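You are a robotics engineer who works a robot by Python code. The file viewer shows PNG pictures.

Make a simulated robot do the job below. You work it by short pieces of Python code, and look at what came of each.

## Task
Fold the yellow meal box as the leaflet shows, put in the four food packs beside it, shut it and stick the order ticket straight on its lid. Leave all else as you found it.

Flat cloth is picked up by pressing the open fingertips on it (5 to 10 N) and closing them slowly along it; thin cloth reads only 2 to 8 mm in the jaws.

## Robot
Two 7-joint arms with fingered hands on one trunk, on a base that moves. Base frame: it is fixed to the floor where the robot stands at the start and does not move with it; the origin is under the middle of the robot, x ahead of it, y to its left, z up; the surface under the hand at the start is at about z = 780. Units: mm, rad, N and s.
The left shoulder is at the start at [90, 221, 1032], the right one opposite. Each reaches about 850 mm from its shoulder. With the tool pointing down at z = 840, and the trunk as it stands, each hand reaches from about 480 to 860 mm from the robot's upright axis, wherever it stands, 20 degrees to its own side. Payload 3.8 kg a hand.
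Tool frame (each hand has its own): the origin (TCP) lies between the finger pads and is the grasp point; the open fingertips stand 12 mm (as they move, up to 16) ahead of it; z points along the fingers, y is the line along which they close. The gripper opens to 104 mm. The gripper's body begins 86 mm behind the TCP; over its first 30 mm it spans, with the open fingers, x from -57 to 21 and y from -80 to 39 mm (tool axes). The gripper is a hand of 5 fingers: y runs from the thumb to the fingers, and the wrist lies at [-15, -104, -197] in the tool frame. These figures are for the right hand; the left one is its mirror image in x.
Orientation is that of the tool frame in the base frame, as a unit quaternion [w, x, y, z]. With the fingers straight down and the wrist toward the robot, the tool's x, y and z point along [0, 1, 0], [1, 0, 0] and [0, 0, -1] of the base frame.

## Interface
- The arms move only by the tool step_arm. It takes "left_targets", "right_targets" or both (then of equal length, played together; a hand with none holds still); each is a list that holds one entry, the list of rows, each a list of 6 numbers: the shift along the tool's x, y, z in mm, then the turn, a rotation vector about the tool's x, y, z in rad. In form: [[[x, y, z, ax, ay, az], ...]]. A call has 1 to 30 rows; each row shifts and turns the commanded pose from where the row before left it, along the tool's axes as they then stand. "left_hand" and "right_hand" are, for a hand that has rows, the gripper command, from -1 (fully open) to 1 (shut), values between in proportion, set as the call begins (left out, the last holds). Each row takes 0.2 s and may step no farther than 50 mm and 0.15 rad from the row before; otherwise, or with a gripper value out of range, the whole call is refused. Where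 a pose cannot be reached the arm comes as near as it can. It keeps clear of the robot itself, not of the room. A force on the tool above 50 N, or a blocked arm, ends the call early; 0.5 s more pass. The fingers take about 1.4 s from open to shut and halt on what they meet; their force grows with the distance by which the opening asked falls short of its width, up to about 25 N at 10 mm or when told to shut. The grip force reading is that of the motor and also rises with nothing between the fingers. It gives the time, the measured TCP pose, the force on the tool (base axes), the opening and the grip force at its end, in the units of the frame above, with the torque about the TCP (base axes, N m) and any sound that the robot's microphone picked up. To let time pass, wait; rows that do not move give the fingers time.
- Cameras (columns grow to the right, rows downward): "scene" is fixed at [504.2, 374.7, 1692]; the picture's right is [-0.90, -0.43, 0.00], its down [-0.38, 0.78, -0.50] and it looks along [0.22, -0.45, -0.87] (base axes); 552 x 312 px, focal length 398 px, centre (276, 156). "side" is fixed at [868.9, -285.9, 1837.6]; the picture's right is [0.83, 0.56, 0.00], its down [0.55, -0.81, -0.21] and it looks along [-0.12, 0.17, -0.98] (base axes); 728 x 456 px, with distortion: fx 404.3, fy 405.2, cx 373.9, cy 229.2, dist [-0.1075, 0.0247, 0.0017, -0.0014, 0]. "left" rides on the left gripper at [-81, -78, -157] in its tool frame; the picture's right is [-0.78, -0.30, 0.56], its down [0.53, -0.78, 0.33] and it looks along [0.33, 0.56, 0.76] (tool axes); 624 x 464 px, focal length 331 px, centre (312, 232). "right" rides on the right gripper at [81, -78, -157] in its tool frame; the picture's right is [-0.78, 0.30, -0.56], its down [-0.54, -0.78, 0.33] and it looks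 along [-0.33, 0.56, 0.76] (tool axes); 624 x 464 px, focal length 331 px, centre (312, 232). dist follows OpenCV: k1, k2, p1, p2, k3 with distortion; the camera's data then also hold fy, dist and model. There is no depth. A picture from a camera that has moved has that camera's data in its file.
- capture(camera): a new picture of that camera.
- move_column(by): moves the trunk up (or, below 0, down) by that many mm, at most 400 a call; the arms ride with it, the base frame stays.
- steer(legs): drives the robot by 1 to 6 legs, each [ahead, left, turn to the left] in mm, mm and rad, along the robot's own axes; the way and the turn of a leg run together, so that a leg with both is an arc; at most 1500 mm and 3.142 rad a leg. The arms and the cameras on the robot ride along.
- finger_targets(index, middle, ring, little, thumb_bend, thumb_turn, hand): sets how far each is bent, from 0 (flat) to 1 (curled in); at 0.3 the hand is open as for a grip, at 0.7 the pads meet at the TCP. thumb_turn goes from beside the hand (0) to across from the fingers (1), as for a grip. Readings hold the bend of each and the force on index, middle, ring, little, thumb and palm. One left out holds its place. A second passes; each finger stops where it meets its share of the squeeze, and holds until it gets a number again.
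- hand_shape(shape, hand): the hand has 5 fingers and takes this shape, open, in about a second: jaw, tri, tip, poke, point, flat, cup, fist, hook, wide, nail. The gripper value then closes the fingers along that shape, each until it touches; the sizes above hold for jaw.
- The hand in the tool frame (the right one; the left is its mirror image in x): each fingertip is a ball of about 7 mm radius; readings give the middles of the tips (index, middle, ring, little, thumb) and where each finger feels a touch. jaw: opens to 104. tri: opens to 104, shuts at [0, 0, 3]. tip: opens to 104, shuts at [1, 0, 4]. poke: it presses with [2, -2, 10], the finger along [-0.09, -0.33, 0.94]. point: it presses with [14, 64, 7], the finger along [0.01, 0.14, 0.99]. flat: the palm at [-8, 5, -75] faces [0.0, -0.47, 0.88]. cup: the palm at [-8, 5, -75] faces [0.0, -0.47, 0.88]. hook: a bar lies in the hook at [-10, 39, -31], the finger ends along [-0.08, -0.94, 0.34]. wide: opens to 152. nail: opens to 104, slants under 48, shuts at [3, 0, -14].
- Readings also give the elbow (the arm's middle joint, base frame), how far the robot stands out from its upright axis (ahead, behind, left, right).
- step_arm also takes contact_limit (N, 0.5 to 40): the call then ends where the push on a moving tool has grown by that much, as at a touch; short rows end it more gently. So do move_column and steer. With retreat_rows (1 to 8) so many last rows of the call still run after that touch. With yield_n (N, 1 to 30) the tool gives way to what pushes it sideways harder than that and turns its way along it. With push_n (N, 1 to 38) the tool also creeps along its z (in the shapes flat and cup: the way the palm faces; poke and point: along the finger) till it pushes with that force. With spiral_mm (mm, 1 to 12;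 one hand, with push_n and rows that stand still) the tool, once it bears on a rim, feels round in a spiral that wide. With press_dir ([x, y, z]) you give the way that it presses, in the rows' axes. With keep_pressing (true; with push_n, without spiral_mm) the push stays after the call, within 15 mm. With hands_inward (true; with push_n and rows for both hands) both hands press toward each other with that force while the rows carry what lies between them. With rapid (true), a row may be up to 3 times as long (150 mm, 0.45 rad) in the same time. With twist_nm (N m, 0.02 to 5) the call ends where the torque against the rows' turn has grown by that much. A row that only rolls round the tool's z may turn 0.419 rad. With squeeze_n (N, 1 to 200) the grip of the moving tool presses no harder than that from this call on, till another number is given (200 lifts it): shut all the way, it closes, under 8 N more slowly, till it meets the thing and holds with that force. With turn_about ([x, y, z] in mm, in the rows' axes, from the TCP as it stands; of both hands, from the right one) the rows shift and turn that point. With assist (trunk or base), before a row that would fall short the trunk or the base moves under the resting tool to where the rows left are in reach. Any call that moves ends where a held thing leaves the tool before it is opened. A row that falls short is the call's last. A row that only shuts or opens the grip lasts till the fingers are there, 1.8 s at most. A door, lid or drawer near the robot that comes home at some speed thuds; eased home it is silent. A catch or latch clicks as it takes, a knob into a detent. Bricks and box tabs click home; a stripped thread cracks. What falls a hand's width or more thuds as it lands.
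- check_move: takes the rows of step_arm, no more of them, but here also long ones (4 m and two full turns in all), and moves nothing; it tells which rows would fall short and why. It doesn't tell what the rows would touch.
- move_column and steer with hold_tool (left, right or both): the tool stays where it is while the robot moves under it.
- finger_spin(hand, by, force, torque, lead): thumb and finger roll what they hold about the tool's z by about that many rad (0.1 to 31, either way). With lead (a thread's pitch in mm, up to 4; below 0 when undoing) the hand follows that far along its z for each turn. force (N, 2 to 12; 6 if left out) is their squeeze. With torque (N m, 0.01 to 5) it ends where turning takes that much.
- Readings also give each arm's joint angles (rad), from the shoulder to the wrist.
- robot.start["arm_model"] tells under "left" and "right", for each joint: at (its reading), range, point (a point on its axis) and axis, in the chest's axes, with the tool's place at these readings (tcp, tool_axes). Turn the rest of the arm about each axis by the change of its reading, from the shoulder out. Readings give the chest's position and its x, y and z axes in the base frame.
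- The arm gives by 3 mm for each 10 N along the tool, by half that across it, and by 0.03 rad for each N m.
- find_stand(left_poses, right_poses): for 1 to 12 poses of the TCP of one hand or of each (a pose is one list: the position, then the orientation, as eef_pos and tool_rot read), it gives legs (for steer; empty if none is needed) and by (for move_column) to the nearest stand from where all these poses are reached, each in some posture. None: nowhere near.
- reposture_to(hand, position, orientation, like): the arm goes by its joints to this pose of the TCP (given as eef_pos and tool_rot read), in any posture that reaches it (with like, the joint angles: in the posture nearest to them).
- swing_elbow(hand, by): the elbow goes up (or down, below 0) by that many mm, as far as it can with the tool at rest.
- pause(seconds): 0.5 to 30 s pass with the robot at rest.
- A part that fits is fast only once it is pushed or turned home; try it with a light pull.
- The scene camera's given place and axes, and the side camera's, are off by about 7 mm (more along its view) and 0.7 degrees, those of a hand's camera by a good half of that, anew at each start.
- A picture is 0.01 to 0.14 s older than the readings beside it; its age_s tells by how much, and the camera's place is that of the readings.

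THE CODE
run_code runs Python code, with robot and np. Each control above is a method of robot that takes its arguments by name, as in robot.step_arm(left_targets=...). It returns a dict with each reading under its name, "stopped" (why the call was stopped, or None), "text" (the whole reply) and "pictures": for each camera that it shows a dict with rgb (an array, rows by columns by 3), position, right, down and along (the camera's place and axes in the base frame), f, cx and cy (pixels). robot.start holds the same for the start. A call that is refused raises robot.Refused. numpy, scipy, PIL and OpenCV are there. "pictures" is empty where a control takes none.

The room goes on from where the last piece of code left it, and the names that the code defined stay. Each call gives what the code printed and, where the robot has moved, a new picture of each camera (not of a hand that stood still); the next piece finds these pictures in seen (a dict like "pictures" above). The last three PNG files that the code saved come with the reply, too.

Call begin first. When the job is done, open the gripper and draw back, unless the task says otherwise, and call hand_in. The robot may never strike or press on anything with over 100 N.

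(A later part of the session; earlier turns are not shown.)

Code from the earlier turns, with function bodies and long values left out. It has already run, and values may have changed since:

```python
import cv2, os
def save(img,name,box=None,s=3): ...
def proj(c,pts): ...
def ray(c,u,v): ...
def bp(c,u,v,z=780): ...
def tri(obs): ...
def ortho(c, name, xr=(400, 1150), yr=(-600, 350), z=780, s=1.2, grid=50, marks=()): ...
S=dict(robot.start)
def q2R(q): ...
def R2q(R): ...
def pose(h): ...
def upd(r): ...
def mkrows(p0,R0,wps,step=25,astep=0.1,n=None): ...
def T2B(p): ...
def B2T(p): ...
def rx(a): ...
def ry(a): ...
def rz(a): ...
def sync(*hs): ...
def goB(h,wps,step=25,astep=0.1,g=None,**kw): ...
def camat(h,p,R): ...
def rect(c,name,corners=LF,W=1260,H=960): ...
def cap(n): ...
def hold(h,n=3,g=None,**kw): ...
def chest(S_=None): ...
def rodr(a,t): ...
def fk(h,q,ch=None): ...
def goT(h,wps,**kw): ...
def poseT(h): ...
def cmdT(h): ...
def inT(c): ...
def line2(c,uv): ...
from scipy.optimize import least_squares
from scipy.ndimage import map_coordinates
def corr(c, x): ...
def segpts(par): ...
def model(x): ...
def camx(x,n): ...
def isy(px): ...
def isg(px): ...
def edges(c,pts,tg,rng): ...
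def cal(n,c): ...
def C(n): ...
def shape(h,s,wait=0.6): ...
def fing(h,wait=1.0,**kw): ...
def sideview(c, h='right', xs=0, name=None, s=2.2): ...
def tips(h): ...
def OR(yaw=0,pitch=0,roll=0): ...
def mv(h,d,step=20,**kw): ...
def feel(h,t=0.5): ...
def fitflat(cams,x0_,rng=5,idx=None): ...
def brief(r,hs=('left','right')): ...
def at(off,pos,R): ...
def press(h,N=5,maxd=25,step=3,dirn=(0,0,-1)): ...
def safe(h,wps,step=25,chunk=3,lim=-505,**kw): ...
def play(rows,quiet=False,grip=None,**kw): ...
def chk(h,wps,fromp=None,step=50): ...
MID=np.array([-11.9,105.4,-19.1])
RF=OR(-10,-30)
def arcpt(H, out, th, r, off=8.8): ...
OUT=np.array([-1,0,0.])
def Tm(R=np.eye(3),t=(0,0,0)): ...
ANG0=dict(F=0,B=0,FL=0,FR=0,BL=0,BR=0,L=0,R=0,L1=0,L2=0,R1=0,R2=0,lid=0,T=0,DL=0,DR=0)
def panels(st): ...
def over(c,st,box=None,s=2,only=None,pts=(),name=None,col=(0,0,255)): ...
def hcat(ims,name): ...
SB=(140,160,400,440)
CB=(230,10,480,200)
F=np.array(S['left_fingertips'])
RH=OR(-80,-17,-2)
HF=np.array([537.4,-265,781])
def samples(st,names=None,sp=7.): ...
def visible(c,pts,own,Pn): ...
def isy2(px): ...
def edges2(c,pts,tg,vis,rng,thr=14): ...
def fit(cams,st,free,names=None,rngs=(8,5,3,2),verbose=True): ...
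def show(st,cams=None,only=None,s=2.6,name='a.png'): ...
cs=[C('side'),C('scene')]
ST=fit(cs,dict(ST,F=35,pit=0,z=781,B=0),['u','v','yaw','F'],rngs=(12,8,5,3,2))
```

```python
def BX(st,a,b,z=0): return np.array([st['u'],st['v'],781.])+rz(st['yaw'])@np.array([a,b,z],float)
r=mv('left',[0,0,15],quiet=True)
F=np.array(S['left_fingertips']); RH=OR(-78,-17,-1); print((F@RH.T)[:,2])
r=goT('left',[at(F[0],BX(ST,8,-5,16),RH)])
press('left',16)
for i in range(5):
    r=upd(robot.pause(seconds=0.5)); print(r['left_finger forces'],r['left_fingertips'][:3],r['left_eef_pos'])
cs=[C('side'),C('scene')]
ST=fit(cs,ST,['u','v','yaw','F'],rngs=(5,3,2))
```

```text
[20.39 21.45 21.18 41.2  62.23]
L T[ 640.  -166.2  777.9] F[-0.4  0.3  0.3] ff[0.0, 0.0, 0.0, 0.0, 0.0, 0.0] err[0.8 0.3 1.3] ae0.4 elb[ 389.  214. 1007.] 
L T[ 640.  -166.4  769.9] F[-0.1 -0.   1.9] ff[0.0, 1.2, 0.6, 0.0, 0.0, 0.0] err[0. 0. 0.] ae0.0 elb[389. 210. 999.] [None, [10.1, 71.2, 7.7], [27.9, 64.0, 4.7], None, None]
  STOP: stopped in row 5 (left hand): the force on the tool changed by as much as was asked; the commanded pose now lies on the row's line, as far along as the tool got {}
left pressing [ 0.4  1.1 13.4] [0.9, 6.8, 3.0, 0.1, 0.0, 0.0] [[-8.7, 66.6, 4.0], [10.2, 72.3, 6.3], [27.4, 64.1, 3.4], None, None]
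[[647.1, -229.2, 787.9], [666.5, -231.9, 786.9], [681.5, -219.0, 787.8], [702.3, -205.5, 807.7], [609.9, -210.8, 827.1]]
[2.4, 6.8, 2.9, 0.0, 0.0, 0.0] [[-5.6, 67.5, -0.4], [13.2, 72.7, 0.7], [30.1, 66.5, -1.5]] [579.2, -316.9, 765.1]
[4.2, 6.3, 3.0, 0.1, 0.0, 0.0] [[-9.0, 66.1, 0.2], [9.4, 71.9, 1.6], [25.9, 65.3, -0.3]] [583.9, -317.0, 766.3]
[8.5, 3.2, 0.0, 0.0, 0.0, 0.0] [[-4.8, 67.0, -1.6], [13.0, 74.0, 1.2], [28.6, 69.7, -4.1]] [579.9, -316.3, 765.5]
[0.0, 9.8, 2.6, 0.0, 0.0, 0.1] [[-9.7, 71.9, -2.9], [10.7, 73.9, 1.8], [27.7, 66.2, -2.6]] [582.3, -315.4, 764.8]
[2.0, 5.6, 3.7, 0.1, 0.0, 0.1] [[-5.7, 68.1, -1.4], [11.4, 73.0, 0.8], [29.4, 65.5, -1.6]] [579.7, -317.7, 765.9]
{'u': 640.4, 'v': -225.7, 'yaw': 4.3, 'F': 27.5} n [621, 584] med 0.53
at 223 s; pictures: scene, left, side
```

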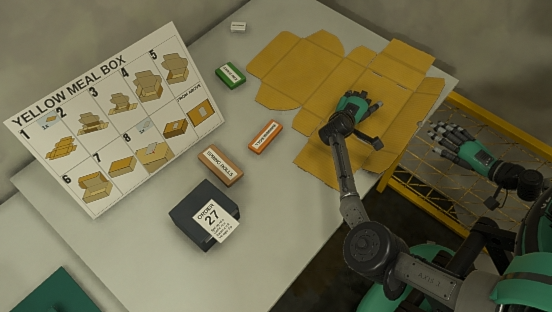

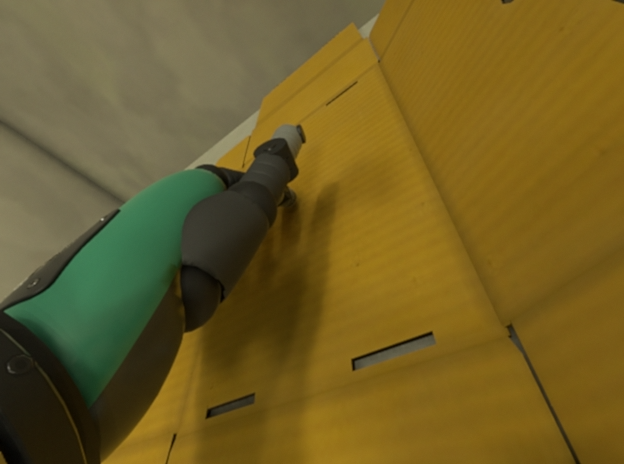

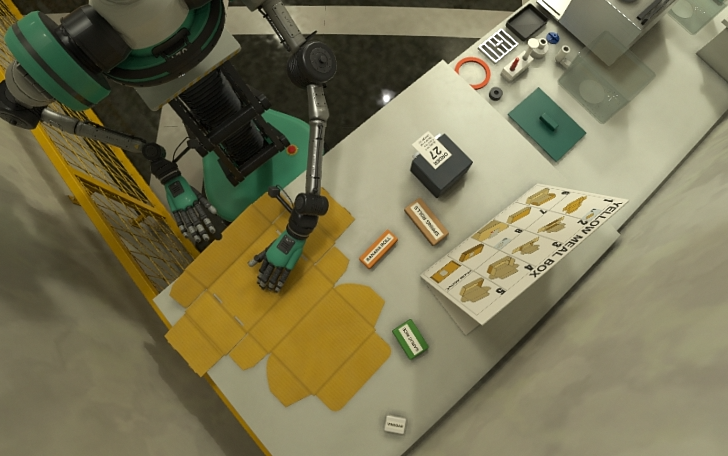

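```python
def jit(h,n=5):
    o=[]
    for i in range(n):
        r=upd(robot.pause(seconds=0.5+0.03*i)); o.append(np.r_[B2T(r[h+'_eef_pos']),B2T(r[h+'_contact_force']),r[h+'_finger forces'][:3],r[h+'_finger forces'][4]])
    print(np.array(o).round(1))
r=mv('left',[0,0,12],quiet=True); jit('left',4)
def holdpush(h,N,d=(0,0,-1),n=8,keep=True):
    p,R=cmdT(h); r=play({h:[[0]*6]*n},push_n=N,press_dir=[float(a) for a in R.T@np.array(d,float)],keep_pressing=keep,quiet=True); sync(h); brief(r,[h]); return r
r=holdpush('left',10); print(r['text'][:0]); jit('left',6)
```

```text
[[ 639.2 -166.1  770.3   -0.1    0.7    0.2    0.     0.     0.     0. ]
 [ 639.3 -166.2  770.4    0.1    0.1    0.1    0.1    0.     0.     0. ]
 [ 639.4 -166.3  770.1   -0.4    0.2   -0.9    0.1    0.     0.     0. ]
 [ 639.4 -166.3  770.1   -0.2   -0.7   -0.5    0.     0.1    0.     0. ]]
L T[ 640.5 -166.2  766.2] F[-0.8  2.3  9.2] ff[0.1, 8.2, 1.5, 0.0, 0.1, 0.0] err[0. 0. 0.] ae0.0 elb[386. 211. 998.] [None, [11.6, 71.5, 4.9], [28.3, 64.9, 4.1], None, None]
  STOP:  {'left_still pressing with': 10}

[[ 639.2 -167.3  767.1   -0.2   -0.3    8.6    2.4    4.2    2.8    0. ]
 [ 640.8 -165.3  765.2   -0.7    3.1   10.2    0.     6.4    2.8    0. ]
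 [ 640.  -166.9  765.3   -0.9    1.7    9.4    1.6    6.3    1.1    0. ]
 [ 640.6 -169.1  767.4    1.7    1.5   11.8    2.1    6.9    2.9    0.1]
 [ 639.3 -167.1  766.    -2.3    1.7    8.     6.4    1.3    0.1    0. ]
 [ 640.2 -167.6  765.8    1.3    0.9   12.9    3.9    7.     0.8    0. ]]
at 232 s; pictures: scene, side
```

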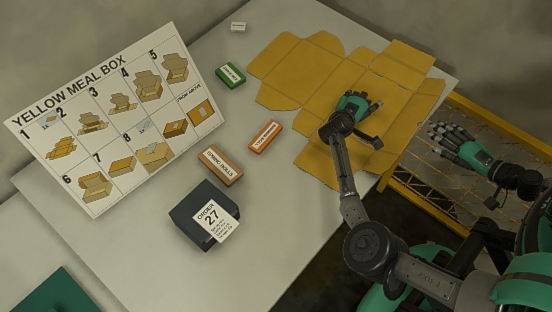

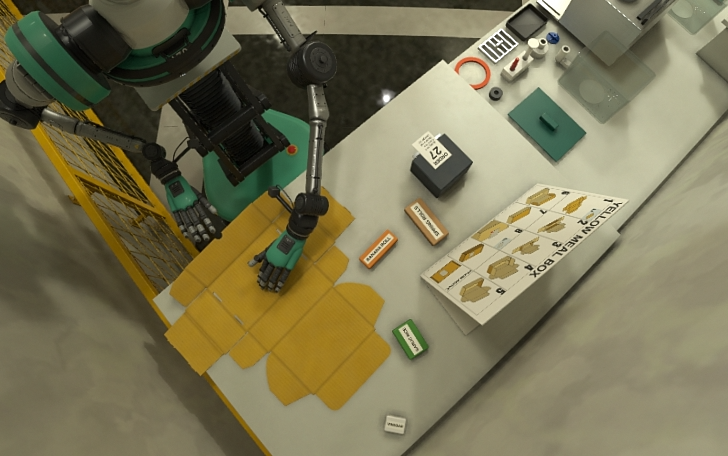

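```python
r=mv('left',[0,0,25],quiet=True)
fing('left',index=0.0,middle=0.25,ring=0.0,little=0.0,wait=1.0)
F=np.array(S['left_fingertips']); RH=OR(-78,-17,0)
r=goT('left',[at(F[1],BX(ST,20,0,14),RH)],quiet=True)
press('left',10); jit('left',5)
r=mv('left',[0,0,25],quiet=True)
shape('left','flat',1.0)
F=np.array(S['left_fingertips']); RH=OR(-78,0,0)
r=goT('left',[at(F[1],BX(ST,20,0,14),RH)],quiet=True)
press('left',10); jit('left',5)
```

```text
left [0.01, 0.25, 0.0, 0.01, 0.34, 0.06] [[-11.3, 93.5, -20.7], [10.7, 67.8, 3.2], [33.0, 96.6, -23.6], [55.6, 75.5, -35.6], [-41.4, 57.1, -46.9]]
L T[ 636.8 -161.3  775.5] F[-0.7  0.4  4.7] ff[0.0, 4.3, 0.0, 0.0, 0.1, 0.1] err[0. 0. 0.] ae0.0 elb[ 388.  218. 1000.] [None, [10.8, 66.5, 10.0], None, None, None]
  STOP: stopped in row 2 (left hand): the force on the tool changed by as much as was asked; the commanded pose now lies on the row's line, as far along as the tool got {}
left pressing [0.8 1.4 8.9] [0.1, 7.5, 0.0, 0.0, 0.0, 0.1] [None, [11.1, 71.8, 8.3], None, None, None]
[[642.6, -247.0, 820.1], [661.4, -224.2, 789.4], [686.8, -238.3, 820.2], [703.8, -210.4, 825.6], [604.6, -210.7, 831.3]]
[[ 635.4 -160.6  770.     1.4    2.9    8.4    0.1    9.2    0.1    0.1]
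 [ 635.3 -160.5  771.6    0.4    0.8    9.6    0.1    9.7    0.     0. ]
 [ 635.2 -161.1  769.9    1.2    1.3    8.1    0.     8.     0.     0. ]
 [ 635.3 -161.   772.     1.8    2.1   10.3    0.    10.     0.     0.1]
 [ 635.8 -161.9  769.1    1.9   -0.1    8.2    0.     7.7    0.     0. ]]
L T[ 625.5 -124.   768.4] F[-0.  -2.1  0. ] ff[0.1, 1.0, 0.0, 0.0, 0.1, 0.0] err[0. 0. 0.] ae0.0 elb[ 405.  224. 1030.] [None, [11.1, 106.4, -15.1], None, None, None]
  STOP: stopped in row 4 (left hand): the force on the tool changed by as much as was asked; the commanded pose now lies on the row's line, as far along as the tool got {}
left pressing [-0.3  0.9  8.2] [0.0, 7.8, 0.1, 0.0, 0.0, 0.0] [None, [11.1, 107.5, -16.5], None, None, None]
[[633.3, -220.3, 790.0], [657.9, -226.5, 786.9], [677.6, -212.0, 790.2], [695.2, -186.4, 801.9], [596.4, -188.2, 812.2]]
[[ 625.6 -125.1  765.3   -0.2   -0.9    7.5    0.     8.2    0.     0. ]
 [ 625.6 -124.9  765.6   -0.1    0.6    8.6    0.     8.4    0.1    0. ]
 [ 625.5 -125.5  765.4   -0.1   -0.9    8.8    0.1    8.     0.1    0. ]
 [ 625.6 -125.3  765.8   -0.8   -0.4    8.2    0.     8.6    0.     0. ]
 [ 625.6 -125.4  765.8   -0.3   -0.1    8.7    0.     8.5    0.     0. ]]
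at 258 s; pictures: scene, left, side
```

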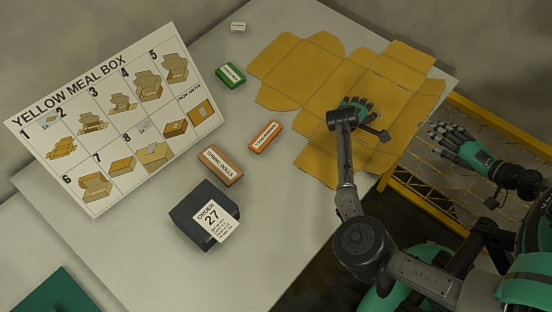

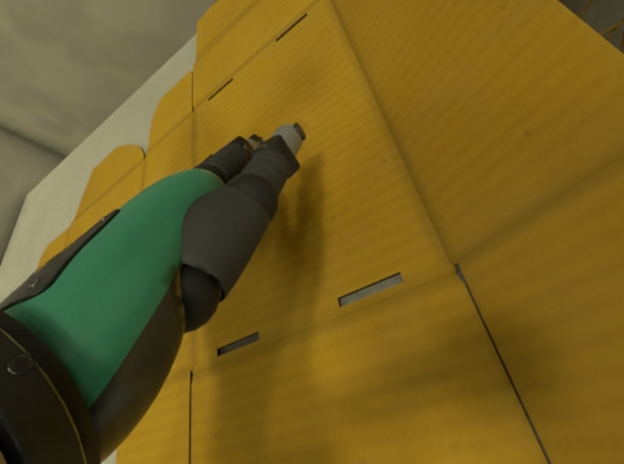

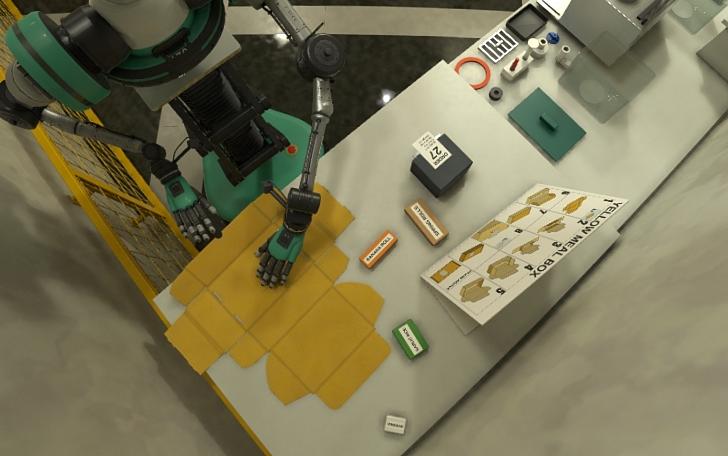

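```python
def more(h,N,d=(0,0,-1)):
    d=np.array(d,float)
    for i in range(8):
        r=upd(robot.pause(seconds=0.5)); f=-B2T(r[h+'_mean force'])@d
        if f>N*0.88: break
        mv(h,d*float(np.clip((N-f)*0.5,0.5,2.5)),quiet=True)
    print(h,'pressing',B2T(r[h+'_mean force']).round(1),r[h+'_finger forces'])
more('left',13); jit('left',3)
cs=[C('side'),C('scene')]; ST=fit(cs,ST,['u','v','yaw','F'],rngs=(5,3,2))
def frontarc(ths,b=-20,r_=64):
    H=BX(ST,-80.5,b); o=rz(ST['yaw'])@np.array([-1,0,0.])
    return [at(MID,arcpt(H,o,t,r_,10),RF) for t in ths]
r=goT('right',frontarc([20]),step=15,quiet=True)
r=goT('right',frontarc([35,50,65,80,92]),step=10); feel('right')
cs=[C('side'),C('scene')]; ST=fit(cs,dict(ST,F=85),['u','v','yaw','F'],rngs=(8,5,3,2)); show(ST,cs)
```

```text
left pressing [-1.2  1.3 12.1] [0.1, 12.1, 0.1, 0.1, 0.1, 0.1]
[[ 626.  -125.9  761.9   -1.4    2.2   12.6    0.    12.4    0.1    0. ]
 [ 626.  -125.9  761.9   -1.2    1.5   11.6    0.1   12.3    0.1    0. ]
 [ 626.1 -126.3  762.2   -0.8    2.    12.7    0.1   12.1    0.     0.1]]
{'u': 636.8, 'v': -222.8, 'yaw': 4.0, 'F': 28.1} n [616, 558] med 0.55
R T[ 471.  -224.   777.1] F[-3.5 -0.5 -1. ] ff[0.0, 3.3, 0.0, 0.1, 0.0, 0.1] err[-0.7 -1.1  1. ] ae0.6 elb[   9. -377.  949.] [None, [-5.3, 117.2, -24.2], None, None, None]
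right F [-2.7 -0.5 -0.3] ff [0.0, 2.6, 0.0, 0.0, 0.0, 0.0] touch [None, [-6.0, 116.0, -22.3], None, None, None]
{'u': 638.7, 'v': -223.2, 'yaw': 4.6, 'F': 89.3} n [620, 570] med 0.5
at 268 s; pictures: scene, right, side, a.png
```

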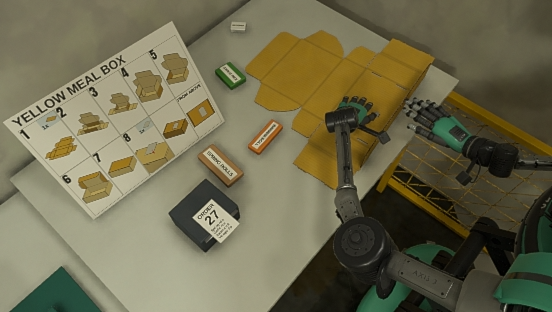

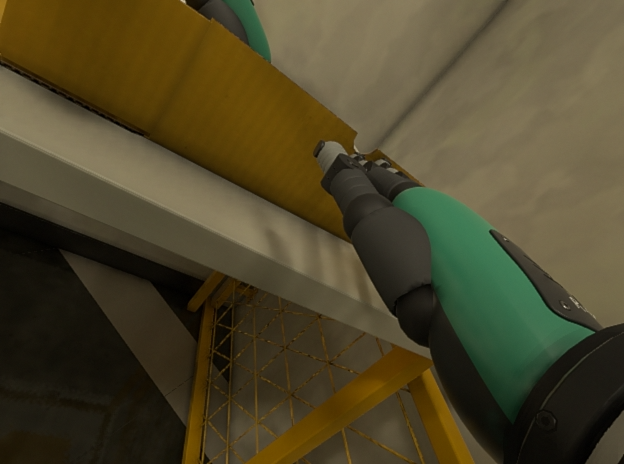

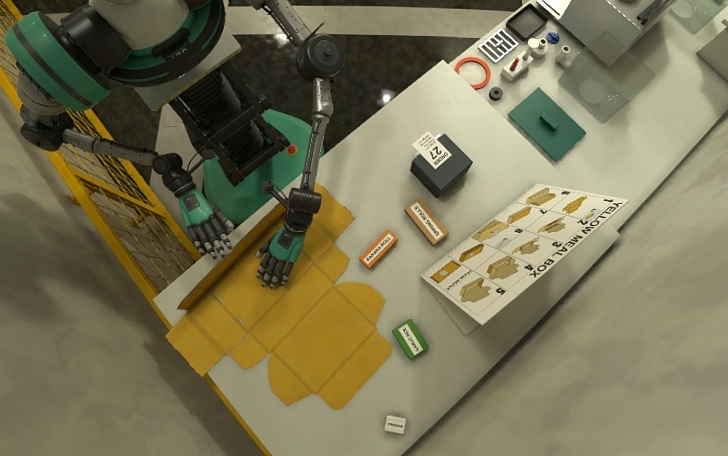

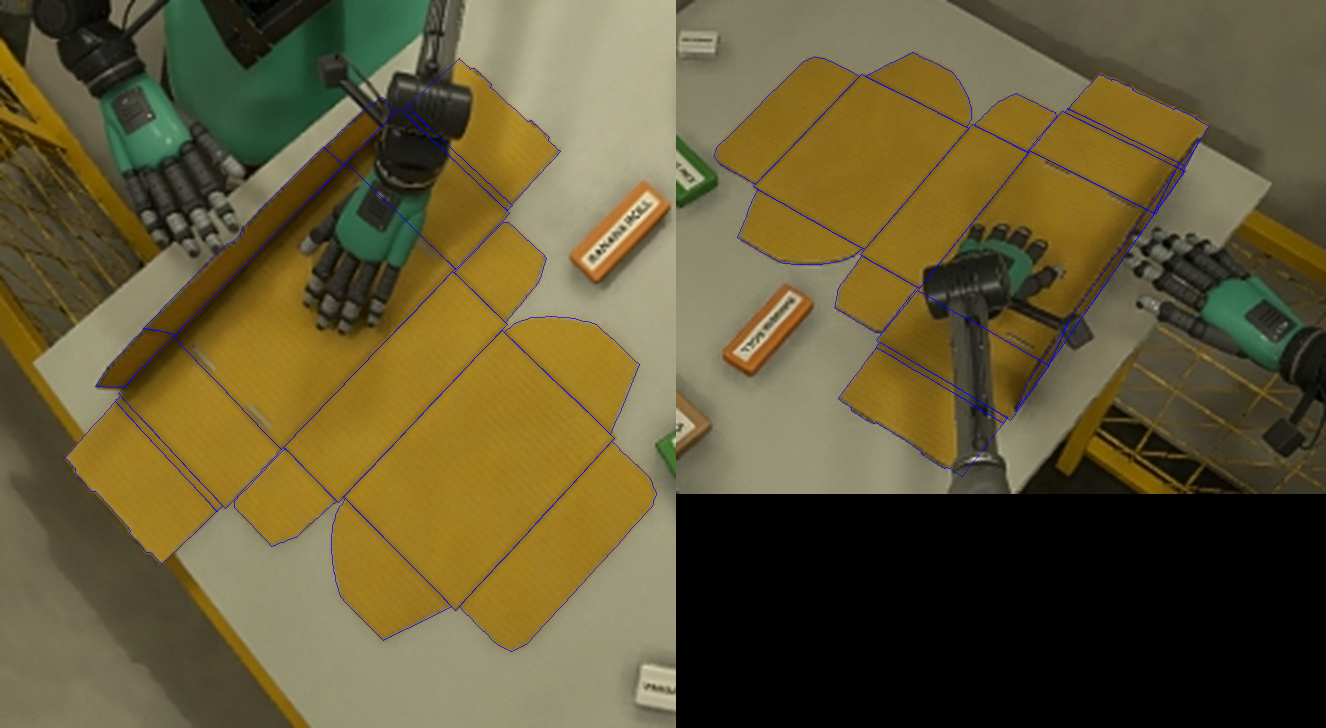

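```python
def look(free,guess=None,rngs=(8,5,3,2),names=None,extra=(),draw=False,only=None):
    global ST,cs
    cs=[C('side'),C('scene')]+[C(n) for n in extra]; ST=fit(cs,dict(ST,**(guess or {})),free,names=names,rngs=rngs)
    if draw: show(ST,cs,only=only)
r=goT('right',frontarc([70,45]),step=15,quiet=True); robot.pause(seconds=0.5)
look(['u','v','yaw','F'],dict(F=62))
r=mv('left',[0,0,16],quiet=True)
FL_=np.array([11.9,105.4,-19.1]); RH=OR(-80,0,0)
r=goT('left',[at(FL_,BX(ST,40,-10,12),RH)],quiet=True)
press('left',13)
look(['u','v','yaw','F'],rngs=(5,3,2))
r=goT('right',frontarc([60,75,90,105,121]),step=10); feel('right'); feel('left')
look(['u','v','yaw','F'],dict(F=117))
r=goT('right',frontarc([100,75]),step=15,quiet=True); robot.pause(seconds=1)
look(['u','v','yaw','F'],dict(F=88),draw=True)
```

```text
{'u': 640.5, 'v': -223.3, 'yaw': 4.7, 'F': 54.3} n [602, 573] med 0.52
L T[ 652.8 -128.4  767.9] F[ 0.4 -0.2  2.2] ff[0.1, 2.9, 0.1, 0.0, 0.0, 0.1] err[0. 0. 0.] ae0.0 elb[ 408.  192. 1031.] [None, [11.9, 106.4, -13.4], None, None, None]
  STOP: stopped in row 5 (left hand): the force on the tool changed by as much as was asked; the commanded pose now lies on the row's line, as far along as the tool got {}
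left pressing [ 0.1  3.6 11.6] [0.0, 12.2, 0.1, 0.1, 0.0, 0.1] [None, [11.1, 106.3, -15.9], None, None, None]
[[656.8, -226.0, 791.4], [681.4, -232.3, 788.0], [701.3, -219.0, 791.8], [719.6, -193.9, 803.3], [620.7, -192.7, 813.1]]
{'u': 654.5, 'v': -227.2, 'yaw': 5.1, 'F': 53.1} n [610, 566] med 0.5
R T[ 519.6 -227.2  775. ] F[-4.  -1.   0.4] ff[0.0, 3.2, 0.0, 0.0, 0.0, 0.1] err[-2.3 -1.   3.2] ae0.6 elb[  49. -376.  925.] [None, [-9.9, 113.4, -19.3], None, None, None]
right F [-3.7 -0.3 -0.1] ff [0.0, 3.2, 0.0, 0.0, 0.0, 0.0] touch [None, [-9.8, 110.6, -18.4], None, None, None]
left F [ 0.8  2.5 12. ] ff [0.0, 12.1, 0.0, 0.0, 0.1, 0.1] touch [None, [11.7, 106.1, -16.6], None, None, None]
{'u': 653.3, 'v': -227.6, 'yaw': 5.2, 'F': 115.8} n [621, 502] med 0.39
{'u': 654.1, 'v': -227.5, 'yaw': 5.3, 'F': 77.9} n [613, 545] med 0.56
at 286 s; pictures: scene, right, left, side, a.png
```

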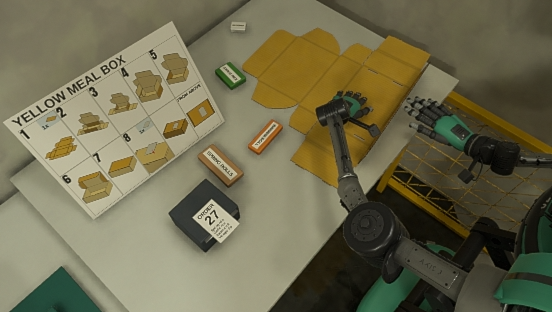

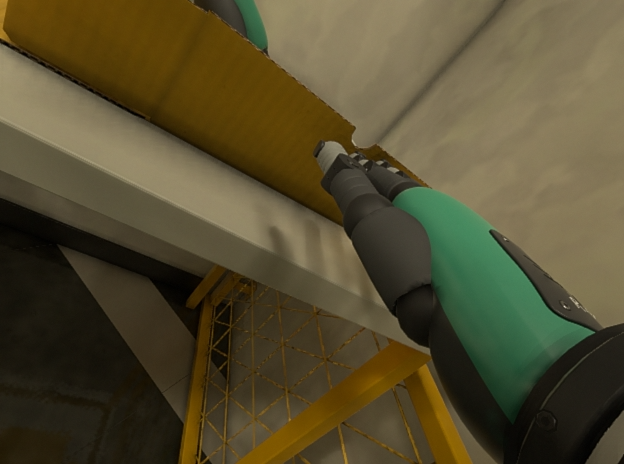

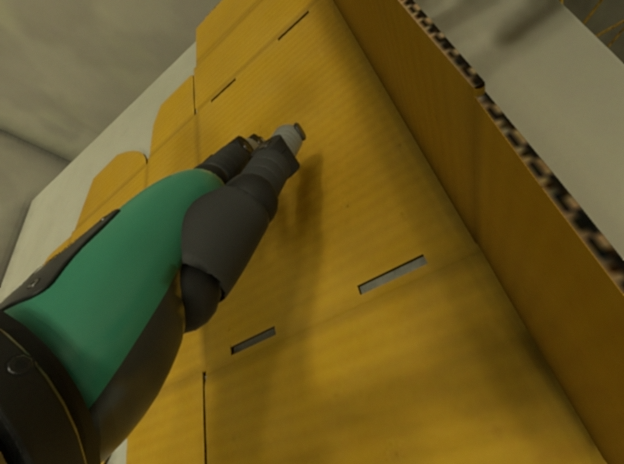

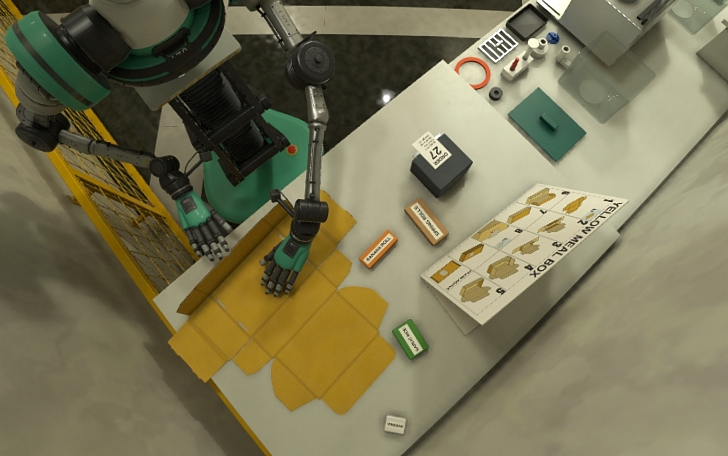

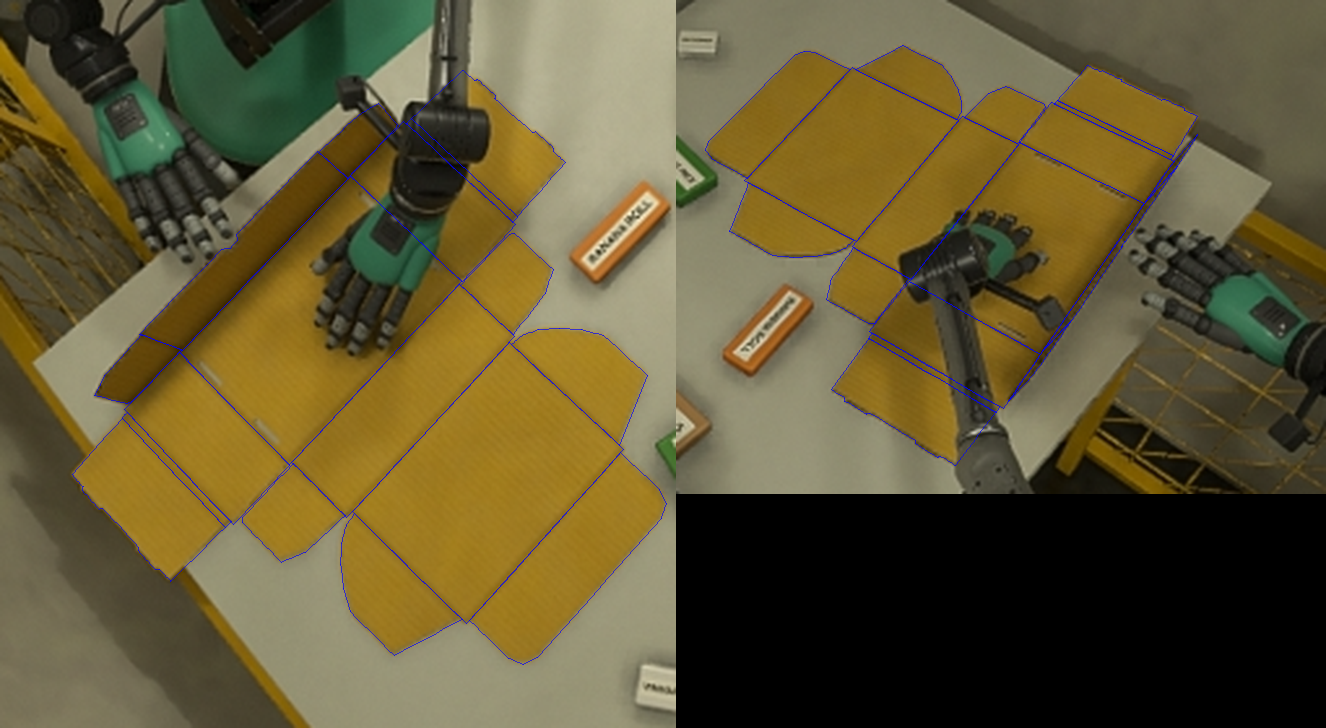

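```python
MCP=np.array([[8,25,-77],[-11,28,-76],[-28,24,-76],[-42,14,-81.]]); FLEN=[88.7,96,90.5,77]
SHP=dict(flat=[[11.5,96.7,-24.8],[-11.9,105.4,-19.1],[-33.2,97.3,-23.1],[-54.4,75.4,-36.1],[39.8,55.1,-46.8]],
 jaw=[[6,58.6,2.7],[-11,59.4,3.9],[-28.3,59.4,.5],[-43.5,57.4,-19.2],[0,-59.5,2.4]],
 shut=[[6,7,4],[-11,7,4],[-27,8,0],[-42,10,-12],[0,-8,3]],
 point=[[12.7,62.9,.4],[-10.2,-6.9,-57.3],[-25,-8.9,-62.9],[-36.4,-10.2,-67.1],[17.1,31.1,-26.4]],
 idx=[[11.4,96.6,-24.1],[-10.2,-6.9,-57.3],[-25,-8.9,-62.9],[-36.4,-10.2,-67.1],[17.1,31.1,-26.4]],
 poke=[[0.5,6.8,5],[-10.2,-6.9,-57.3],[-25,-8.9,-62.9],[-36.4,-10.2,-67.1],[9.7,0.2,-38.5]])
def jawtips(w):
    t=np.clip(w/104,0,1); return np.array(SHP['jaw'])*t+np.array(SHP['shut'])*(1-t)
def curtips(h): return np.array(S[h+'_fingertips'])*[1 if h=='right' else -1,1,1]
def arc3(a,b,L,nd,n=9):
    c=np.linalg.norm(b-a); t=(b-a)/c; nd=nd-t*(nd@t); nd=nd/np.linalg.norm(nd)
    w=np.linspace(0,1,n)
    if c>=L-0.5: return a+w[:,None]*(b-a)
    th=np.linspace(0.01,3.1,400); th=th[np.argmin(np.abs(np.sin(th)/th-c/L))]; r=L/2/th; ph=(2*w-1)*th
    return (a+b)/2+np.outer(r*np.sin(ph),t)+np.outer(r*(np.cos(ph)-np.cos(th)),nd)
def spheres(h,tp):
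    tp=np.array(SHP[tp] if isinstance(tp,str) else tp,float); o=[];lab=[]
    for i in range(4):
        d=tp[i]-MCP[i]; q=arc3(MCP[i],tp[i],FLEN[i],np.array([0,d[2],-d[1]]))
        for k,p in enumerate(q): o.append([*p,10-3*k/8]); lab.append('imrl'[i]+str(k))
    cm=np.array([12+0.25*max(tp[4][0],0),-28,-92.]); q=arc3(cm,tp[4],102,np.array([0.02*tp[4][0],-1,0.5]),10)
    for k,p in enumerate(q): o.append([*p,[16,17,16,14,12,11,10,9,8,7.3][k]]); lab.append('t'+str(k))
    for xx in (6,-14,-36):
        for w in np.linspace(0,1,6): o.append([xx,-52+70*w,-118+34*w,17-3*w]); lab.append('palm')
    for w in np.linspace(0,1,4): o.append([-15,-66-38*w,-143-54*w,34+6*w]); lab.append('wrist')
    o.append([86,-86,-168,24]); lab.append('cam')
    for w in (.35,.6,.8): o.append([-15+101*w,-90,-172,10]); lab.append('boom')
    o=np.array(o); o[:,0]*=1 if h=='right' else -1
    return o,lab
def world(h,tp,ps):
    o,lab=spheres(h,tp); return ps[0]+o[:,:3]@ps[1].T,o[:,3],lab
def pdist(Pn,pts):
    out={}
    for n,(M,poly) in Pn.items():
        Rm,t=M[:3,:3],M[:3,3]; pl=(pts-t)@Rm; cnt=((poly-t)@Rm)[:,:2].astype(np.float32)
        d2=np.array([max(0,-cv2.pointPolygonTest(cnt,(float(a),float(b)),True)) for a,b in pl[:,:2]]); out[n]=np.hypot(d2,pl[:,2])-1
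    return out
OBST=dict(printer=((655,255,780),(810,415,885)),banana=((772,-2,780),(812,112,808)),spring=((760,165,780),(895,240,815)),rice=((970,-75,780),(1065,-5,812)))
def clear(h,tp,ps,st,thr=8,other=None,skip=(),tag=''):
    c,r_,lab=world(h,tp,ps); D=pdist(panels(st),c); D['table']=np.where(c[:,0]>495,c[:,2]-780,np.hypot(c[:,0]-495,np.maximum(c[:,2]-780,0))); D['wall']=c[:,1]+590
    D['leaflet']=np.where(c[:,1]>60,(918+0.09*(c[:,1]-87)+0.55*(c[:,2]-780)-c[:,0])*0.87,999)
    for n,(lo,hi) in OBST.items(): D[n]=np.linalg.norm(np.maximum(0,np.maximum(np.array(lo)-c,c-np.array(hi))),axis=1)
    if other: c2,r2,_=world(*other); D['other']=(np.linalg.norm(c[:,None]-c2[None],axis=-1)-r2).min(1)
    s=[]
    for n,d in D.items():
        if n in skip: continue
        d=d-r_; i=np.argmin(d)
        if d[i]<thr: s.append(f'{n}:{lab[i]}:{d[i]:.0f}')
    sh=B2T(fk(h,S[h+'_joint angles'])[2][1]); wr=ps[0]+ps[1]@np.array([15 if h=='left' else -15,-104.4,-197.2])
    print(tag,h[0],'reach',round(np.linalg.norm(wr-sh)),' '.join(s))
for yaw in (-70,-78):
  for a in (50,60):
    clear('left','flat',at(FL_,BX(ST,a,-30,7),OR(yaw,0)),dict(ST,F=132),tag=f'{yaw} {a}',thr=15)
clear('right','flat',frontarc([135],r_=60)[0],dict(ST,F=131),other=('left','flat',at(FL_,BX(ST,55,-30,7),OR(-72,0))),thr=15)
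```

```text
-70 50 l reach 596 base:m8:-1 F:t3:-12 B:r8:8 table:m8:1
-70 60 l reach 604 base:m8:-1 F:t3:-2 B:r8:3 table:m8:1
-78 50 l reach 616 base:m8:-1 F:t3:2 B:r8:7 table:m8:1
-78 60 l reach 624 base:m8:-1 F:t3:12 B:r8:3 table:m8:1
 r reach 363 F:m8:-2
at 286 s; pictures: none, as the robot has not moved
```

```python
def up(h,d=30):
    r=mv(h,[0,0,d],step=15,quiet=True); r=upd(robot.pause(seconds=0.5))
up('left',35)
r=upd(robot.steer(legs=[[70,20,0]],hold_tool='both')); sync(); brief(r); print(r['robot x, y, heading'],B2T(r['chest position']))
RH=OR(-80,0,0)
r=goT('left',[at(FL_,BX(ST,56,-25,25),RH),at(FL_,BX(ST,56,-25,13),RH)],quiet=True)
press('left',13)
look(['u','v','yaw','F'],rngs=(8,5,3,2))
clear('left',curtips('left'),poseT('left'),dict(ST,F=132),thr=15)
```

```text
L T[ 651.7 -127.6  791.8] F[-0.4 -0.4 -0.7] ff[0.1, 0.0, 0.1, 0.0, 0.1, 0.0] err[0. 0. 0.] ae0.0 elb[ 477.  255. 1028.] 
R T[ 471.5 -234.2  773.8] F[0.1 1.6 0.2] ff[0.0, 0.0, 0.1, 0.0, 0.0, 0.0] err[0. 0. 0.] ae0.0 elb[  20. -379. 1008.] 
[161.7, -30.6, -0.29] [ 168.69   12.07 1170.9 ]
L T[ 681.9 -145.9  767.3] F[ 0.2 -1.3  2.4] ff[0.0, 1.6, 0.1, 0.1, 0.0, 0.0] err[0. 0. 0.] ae0.0 elb[ 472.  212. 1023.] [None, [10.7, 106.9, -14.9], None, None, None]
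  STOP: stopped in row 6 (left hand): the force on the tool changed by as much as was asked; the commanded pose now lies on the row's line, as far along as the tool got {}
left pressing [-1.4  3.2 12.4] [0.1, 12.3, 0.0, 0.1, 0.1, 0.0] [None, [10.0, 106.3, -15.0], None, None, None]
[[687.5, -243.6, 790.7], [711.6, -251.4, 787.3], [731.3, -237.2, 791.2], [750.4, -211.6, 802.4], [651.5, -209.7, 811.7]]
{'u': 653.3, 'v': -225.8, 'yaw': 5.3, 'F': 77.7} n [642, 574] med 0.58
 l reach 572 base:m8:-2 F:t3:14 B:r8:3 table:m8:0
at 300 s; pictures: scene, left, side
```

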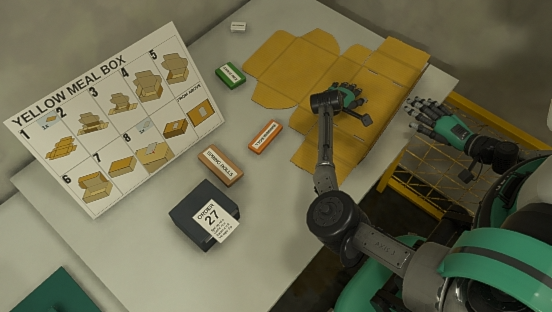

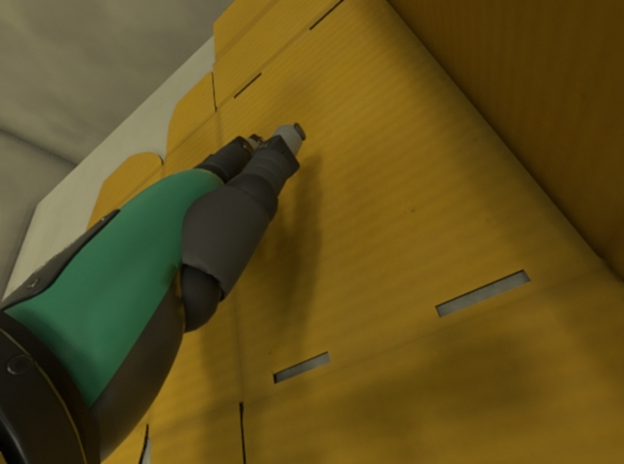

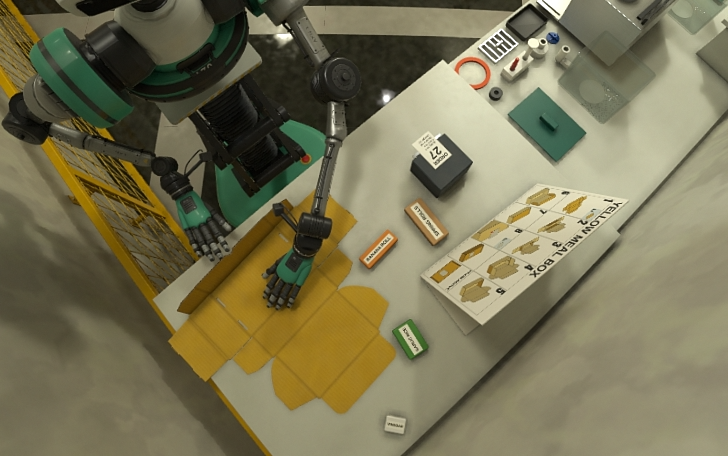

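```python
r=goT('right',frontarc([75,90,105,120,135],r_=62),step=10); feel('right')
look(['u','v','yaw','F'],dict(F=130))
r=goT('right',frontarc([110,90,78]),step=15,quiet=True); robot.pause(seconds=1)
look(['u','v','yaw','F'],dict(F=90)); robot.pause(seconds=10)
look(['u','v','yaw','F'],draw=True)
```

```text
R T[ 532.9 -222.3  765.9] F[-4.3 -1.8  0.6] ff[0.4, 3.7, 0.0, 0.0, 0.1, 0.0] err[-0.3  1.6  3.2] ae0.8 elb[  64. -366.  955.] [[13.1, 97.2, -18.0], [-10.5, 108.6, -15.4], None, None, None]
right F [-4.3 -1.   1.1] ff [0.3, 3.7, 0.1, 0.0, 0.0, 0.0] touch [None, [-10.6, 109.1, -15.5], None, None, None]
{'u': 654.1, 'v': -225.9, 'yaw': 5.3, 'F': 128.5} n [635, 498] med 0.42
{'u': 654.0, 'v': -225.9, 'yaw': 5.2, 'F': 82.9} n [634, 590] med 0.48
{'u': 654.1, 'v': -226.4, 'yaw': 5.2, 'F': 82.9} n [609, 596] med 0.43
at 316 s; pictures: scene, right, side, a.png
```

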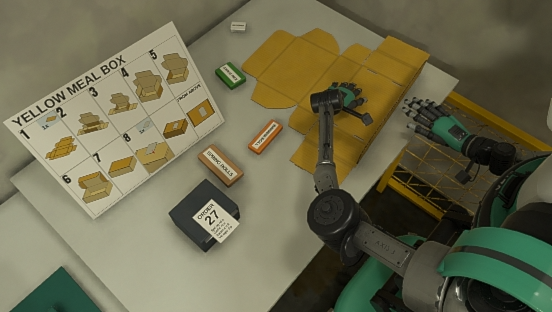

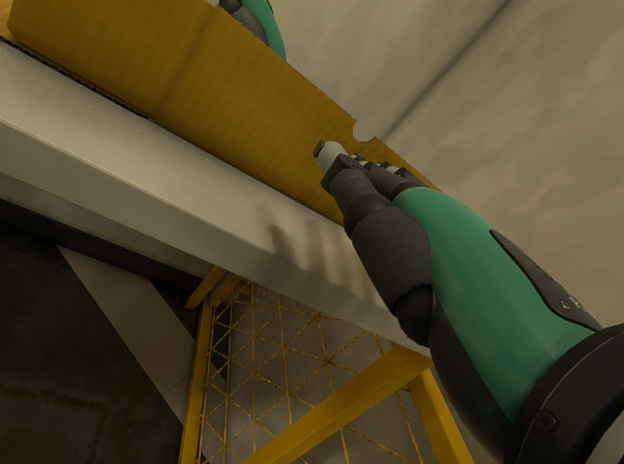

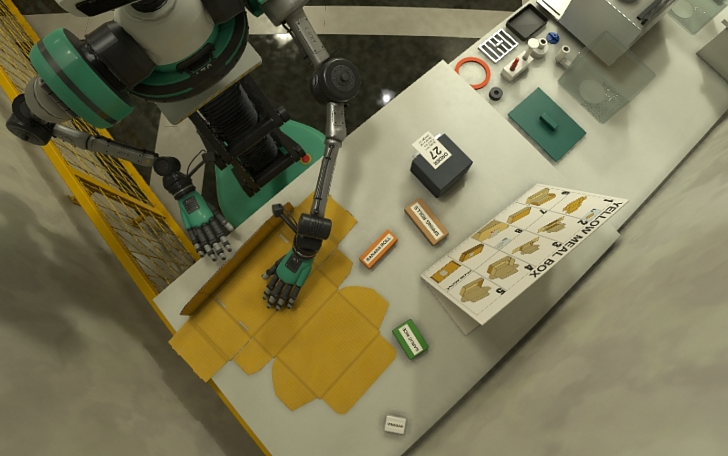

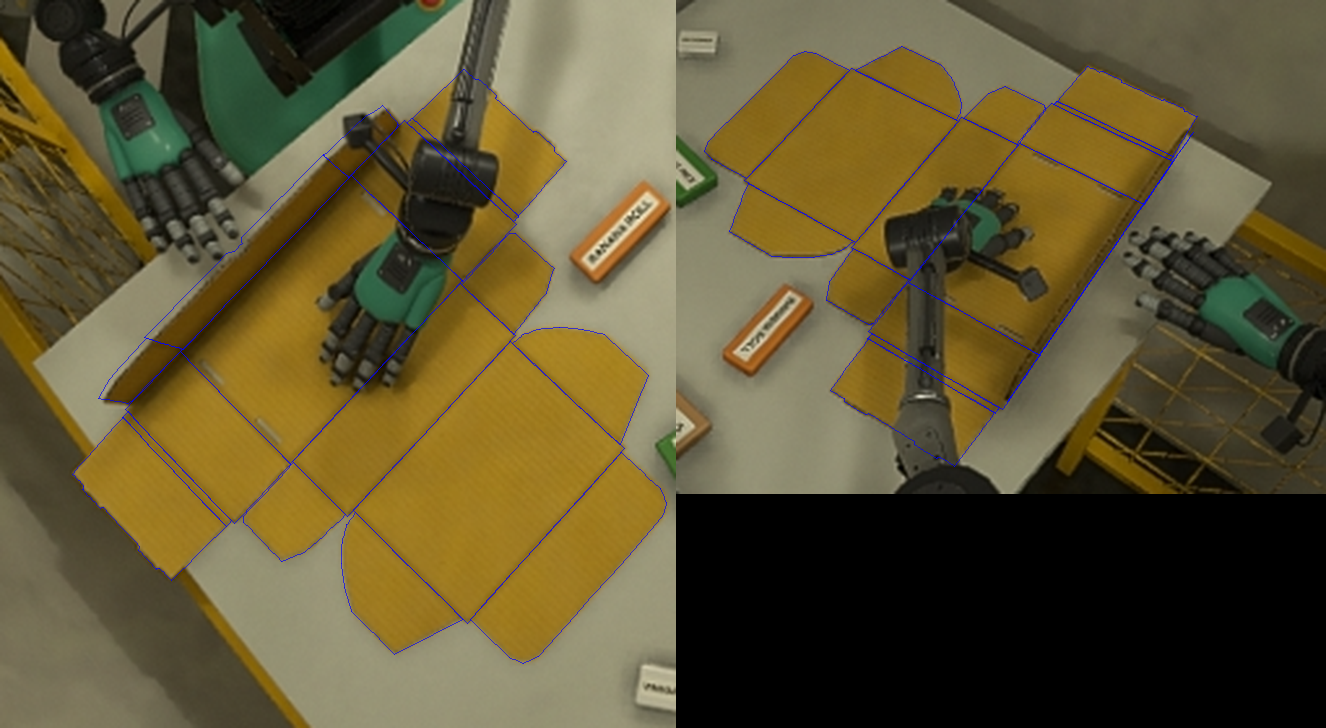

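```python
st=dict(ST,F=89)
hcat([over(cs[0],st,(165,185,305,330),6,only=['F','FL','FR']),over(cs[1],st,(350,45,445,175),6.5,only=['F','FL','FR'])],'a.png')
hcat([over(cs[0],None,(165,185,305,330),6),over(cs[1],None,(350,45,445,175),6.5)],'b.png')
```

```text
at 316 s; pictures: a.png, b.png
```

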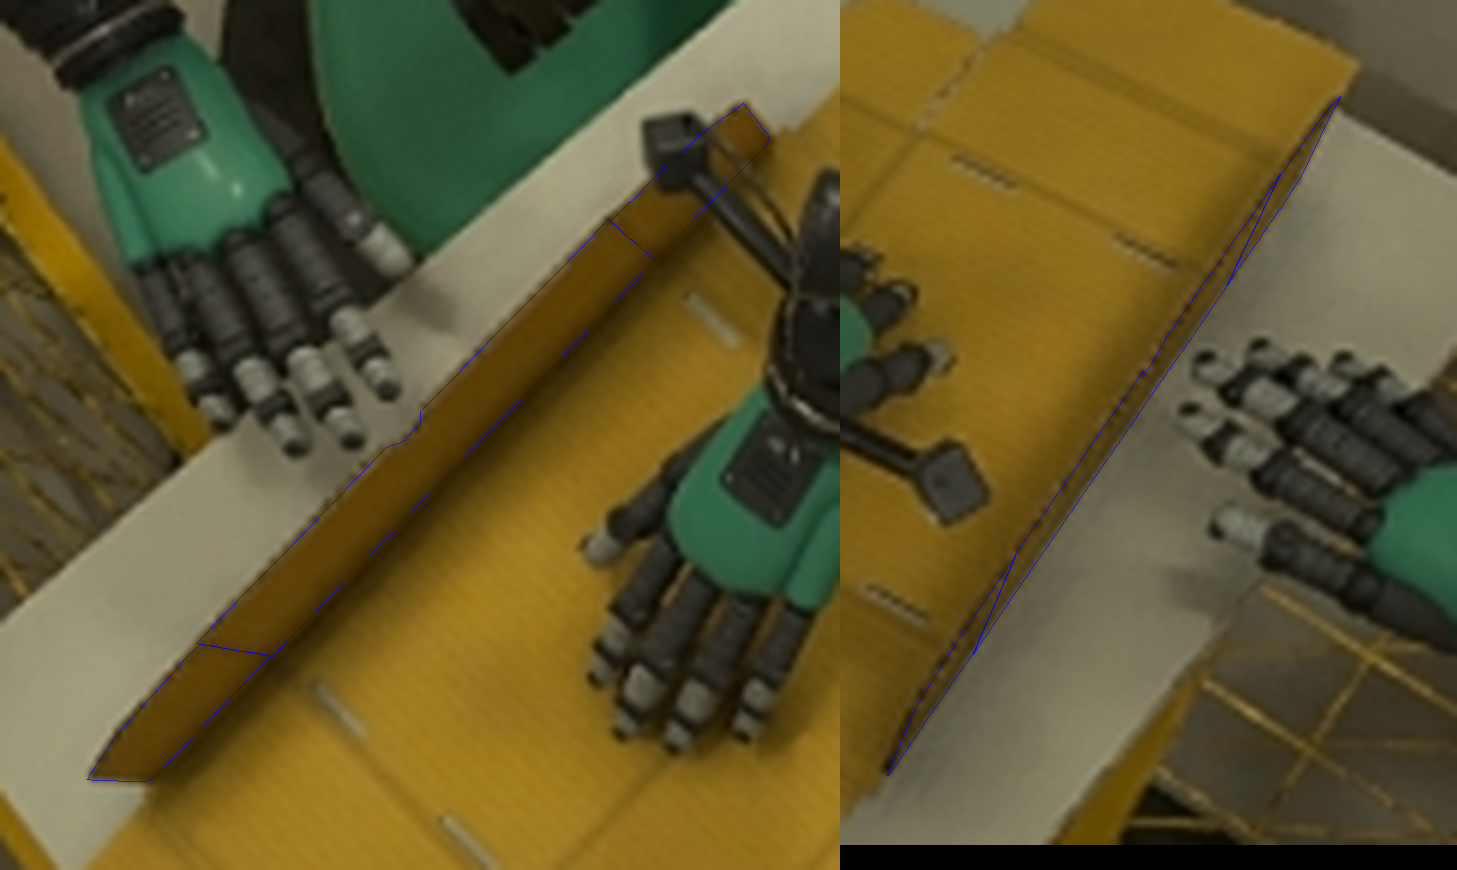

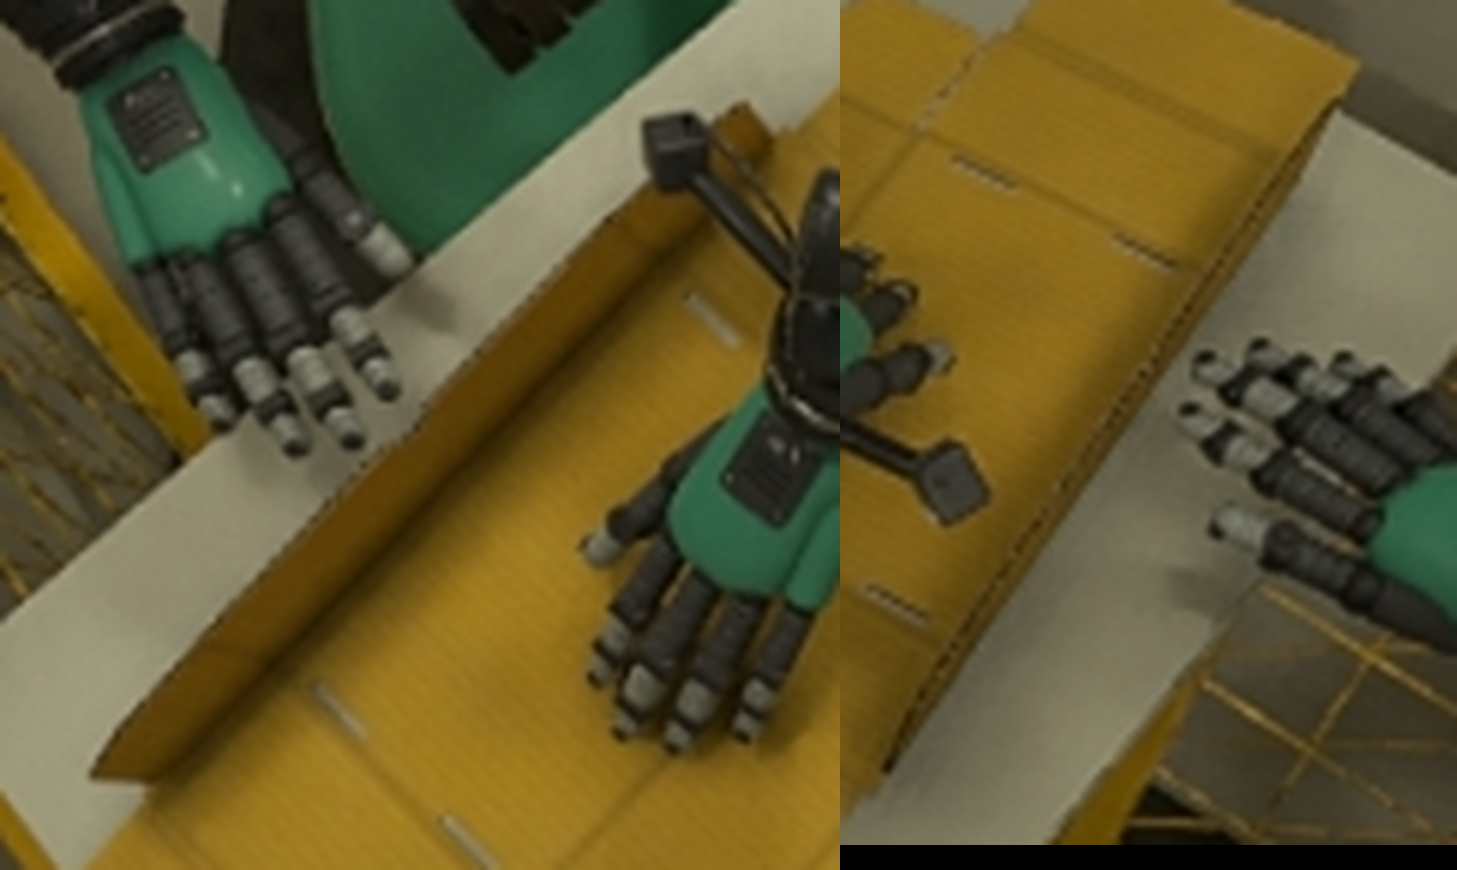

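```python
ST['F']=89
up('left',130)
IDL=np.array([-11.5,96.7,-24.8])
RL=OR(-60,-14)
wait_l=at(IDL,BX(ST,205,255,50),RL); in_l=at(IDL,BX(ST,240,150,14),RL)
print(chk('left',[at(IDL,BX(ST,150,255,140),RL),wait_l,at(IDL,BX(ST,222,195,18),RL),in_l]))
clear('left','flat',wait_l,ST,thr=20); clear('left','flat',at(IDL,BX(ST,222,195,18),RL),ST,thr=20); clear('left','flat',in_l,ST,thr=20)
r=goT('left',[at(IDL,BX(ST,150,255,140),RL),wait_l])
for pit in (0,-8,-15):
    RP=OR(ST['yaw'],pit); g=(BX(ST,-80.5,85,45),RP)
    print(pit,chk('right',[at(MID,BX(ST,-90,30,170),OR(0,-20)),(g[0]+[0,0,70],RP),g,(g[0]+[0,0,60],RP)]))
```

```text
True
 l reach 566 printer:wrist:5
 l reach 598 DL:m8:13 table:m8:9 printer:wrist:19 banana:t6:-8
 l reach 623 DL:m8:3 table:m8:5 banana:t5:-11
L T[801.9 127.  784.9] F[ 0.3 -0.8 -0.9] ff[0.0, 0.1, 0.1, 0.0, 0.1, 0.1] err[ 1.  -1.1  1.4] ae0.6 elb[ 436.  362. 1018.] 
right 10 rows: right hand would fall short: row 1, 2, 3 (row 1: joint 4 at its end (1 is at the shoulder); short by 9.0 mm and 0.017 rad; another posture of the arm reaches the last pose; with assist the robot looks for a place from which the rows are in reach)
0 False
right 10 rows: right hand would fall short: row 1, 2, 3 (row 1: joint 4 at its end (1 is at the shoulder); short by 9.0 mm and 0.017 rad; another posture of the arm reaches the last pose; with assist the robot looks for a place from which the rows are in reach)
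-8 False
right 10 rows: right hand would fall short: row 1, 2, 3 (row 1: joint 4 at its end (1 is at the shoulder); short by 9.0 mm and 0.017 rad; another posture of the arm reaches the last pose; with assist the robot looks for a place from which the rows are in reach)
-15 False
at 322 s; pictures: scene, left, side
```

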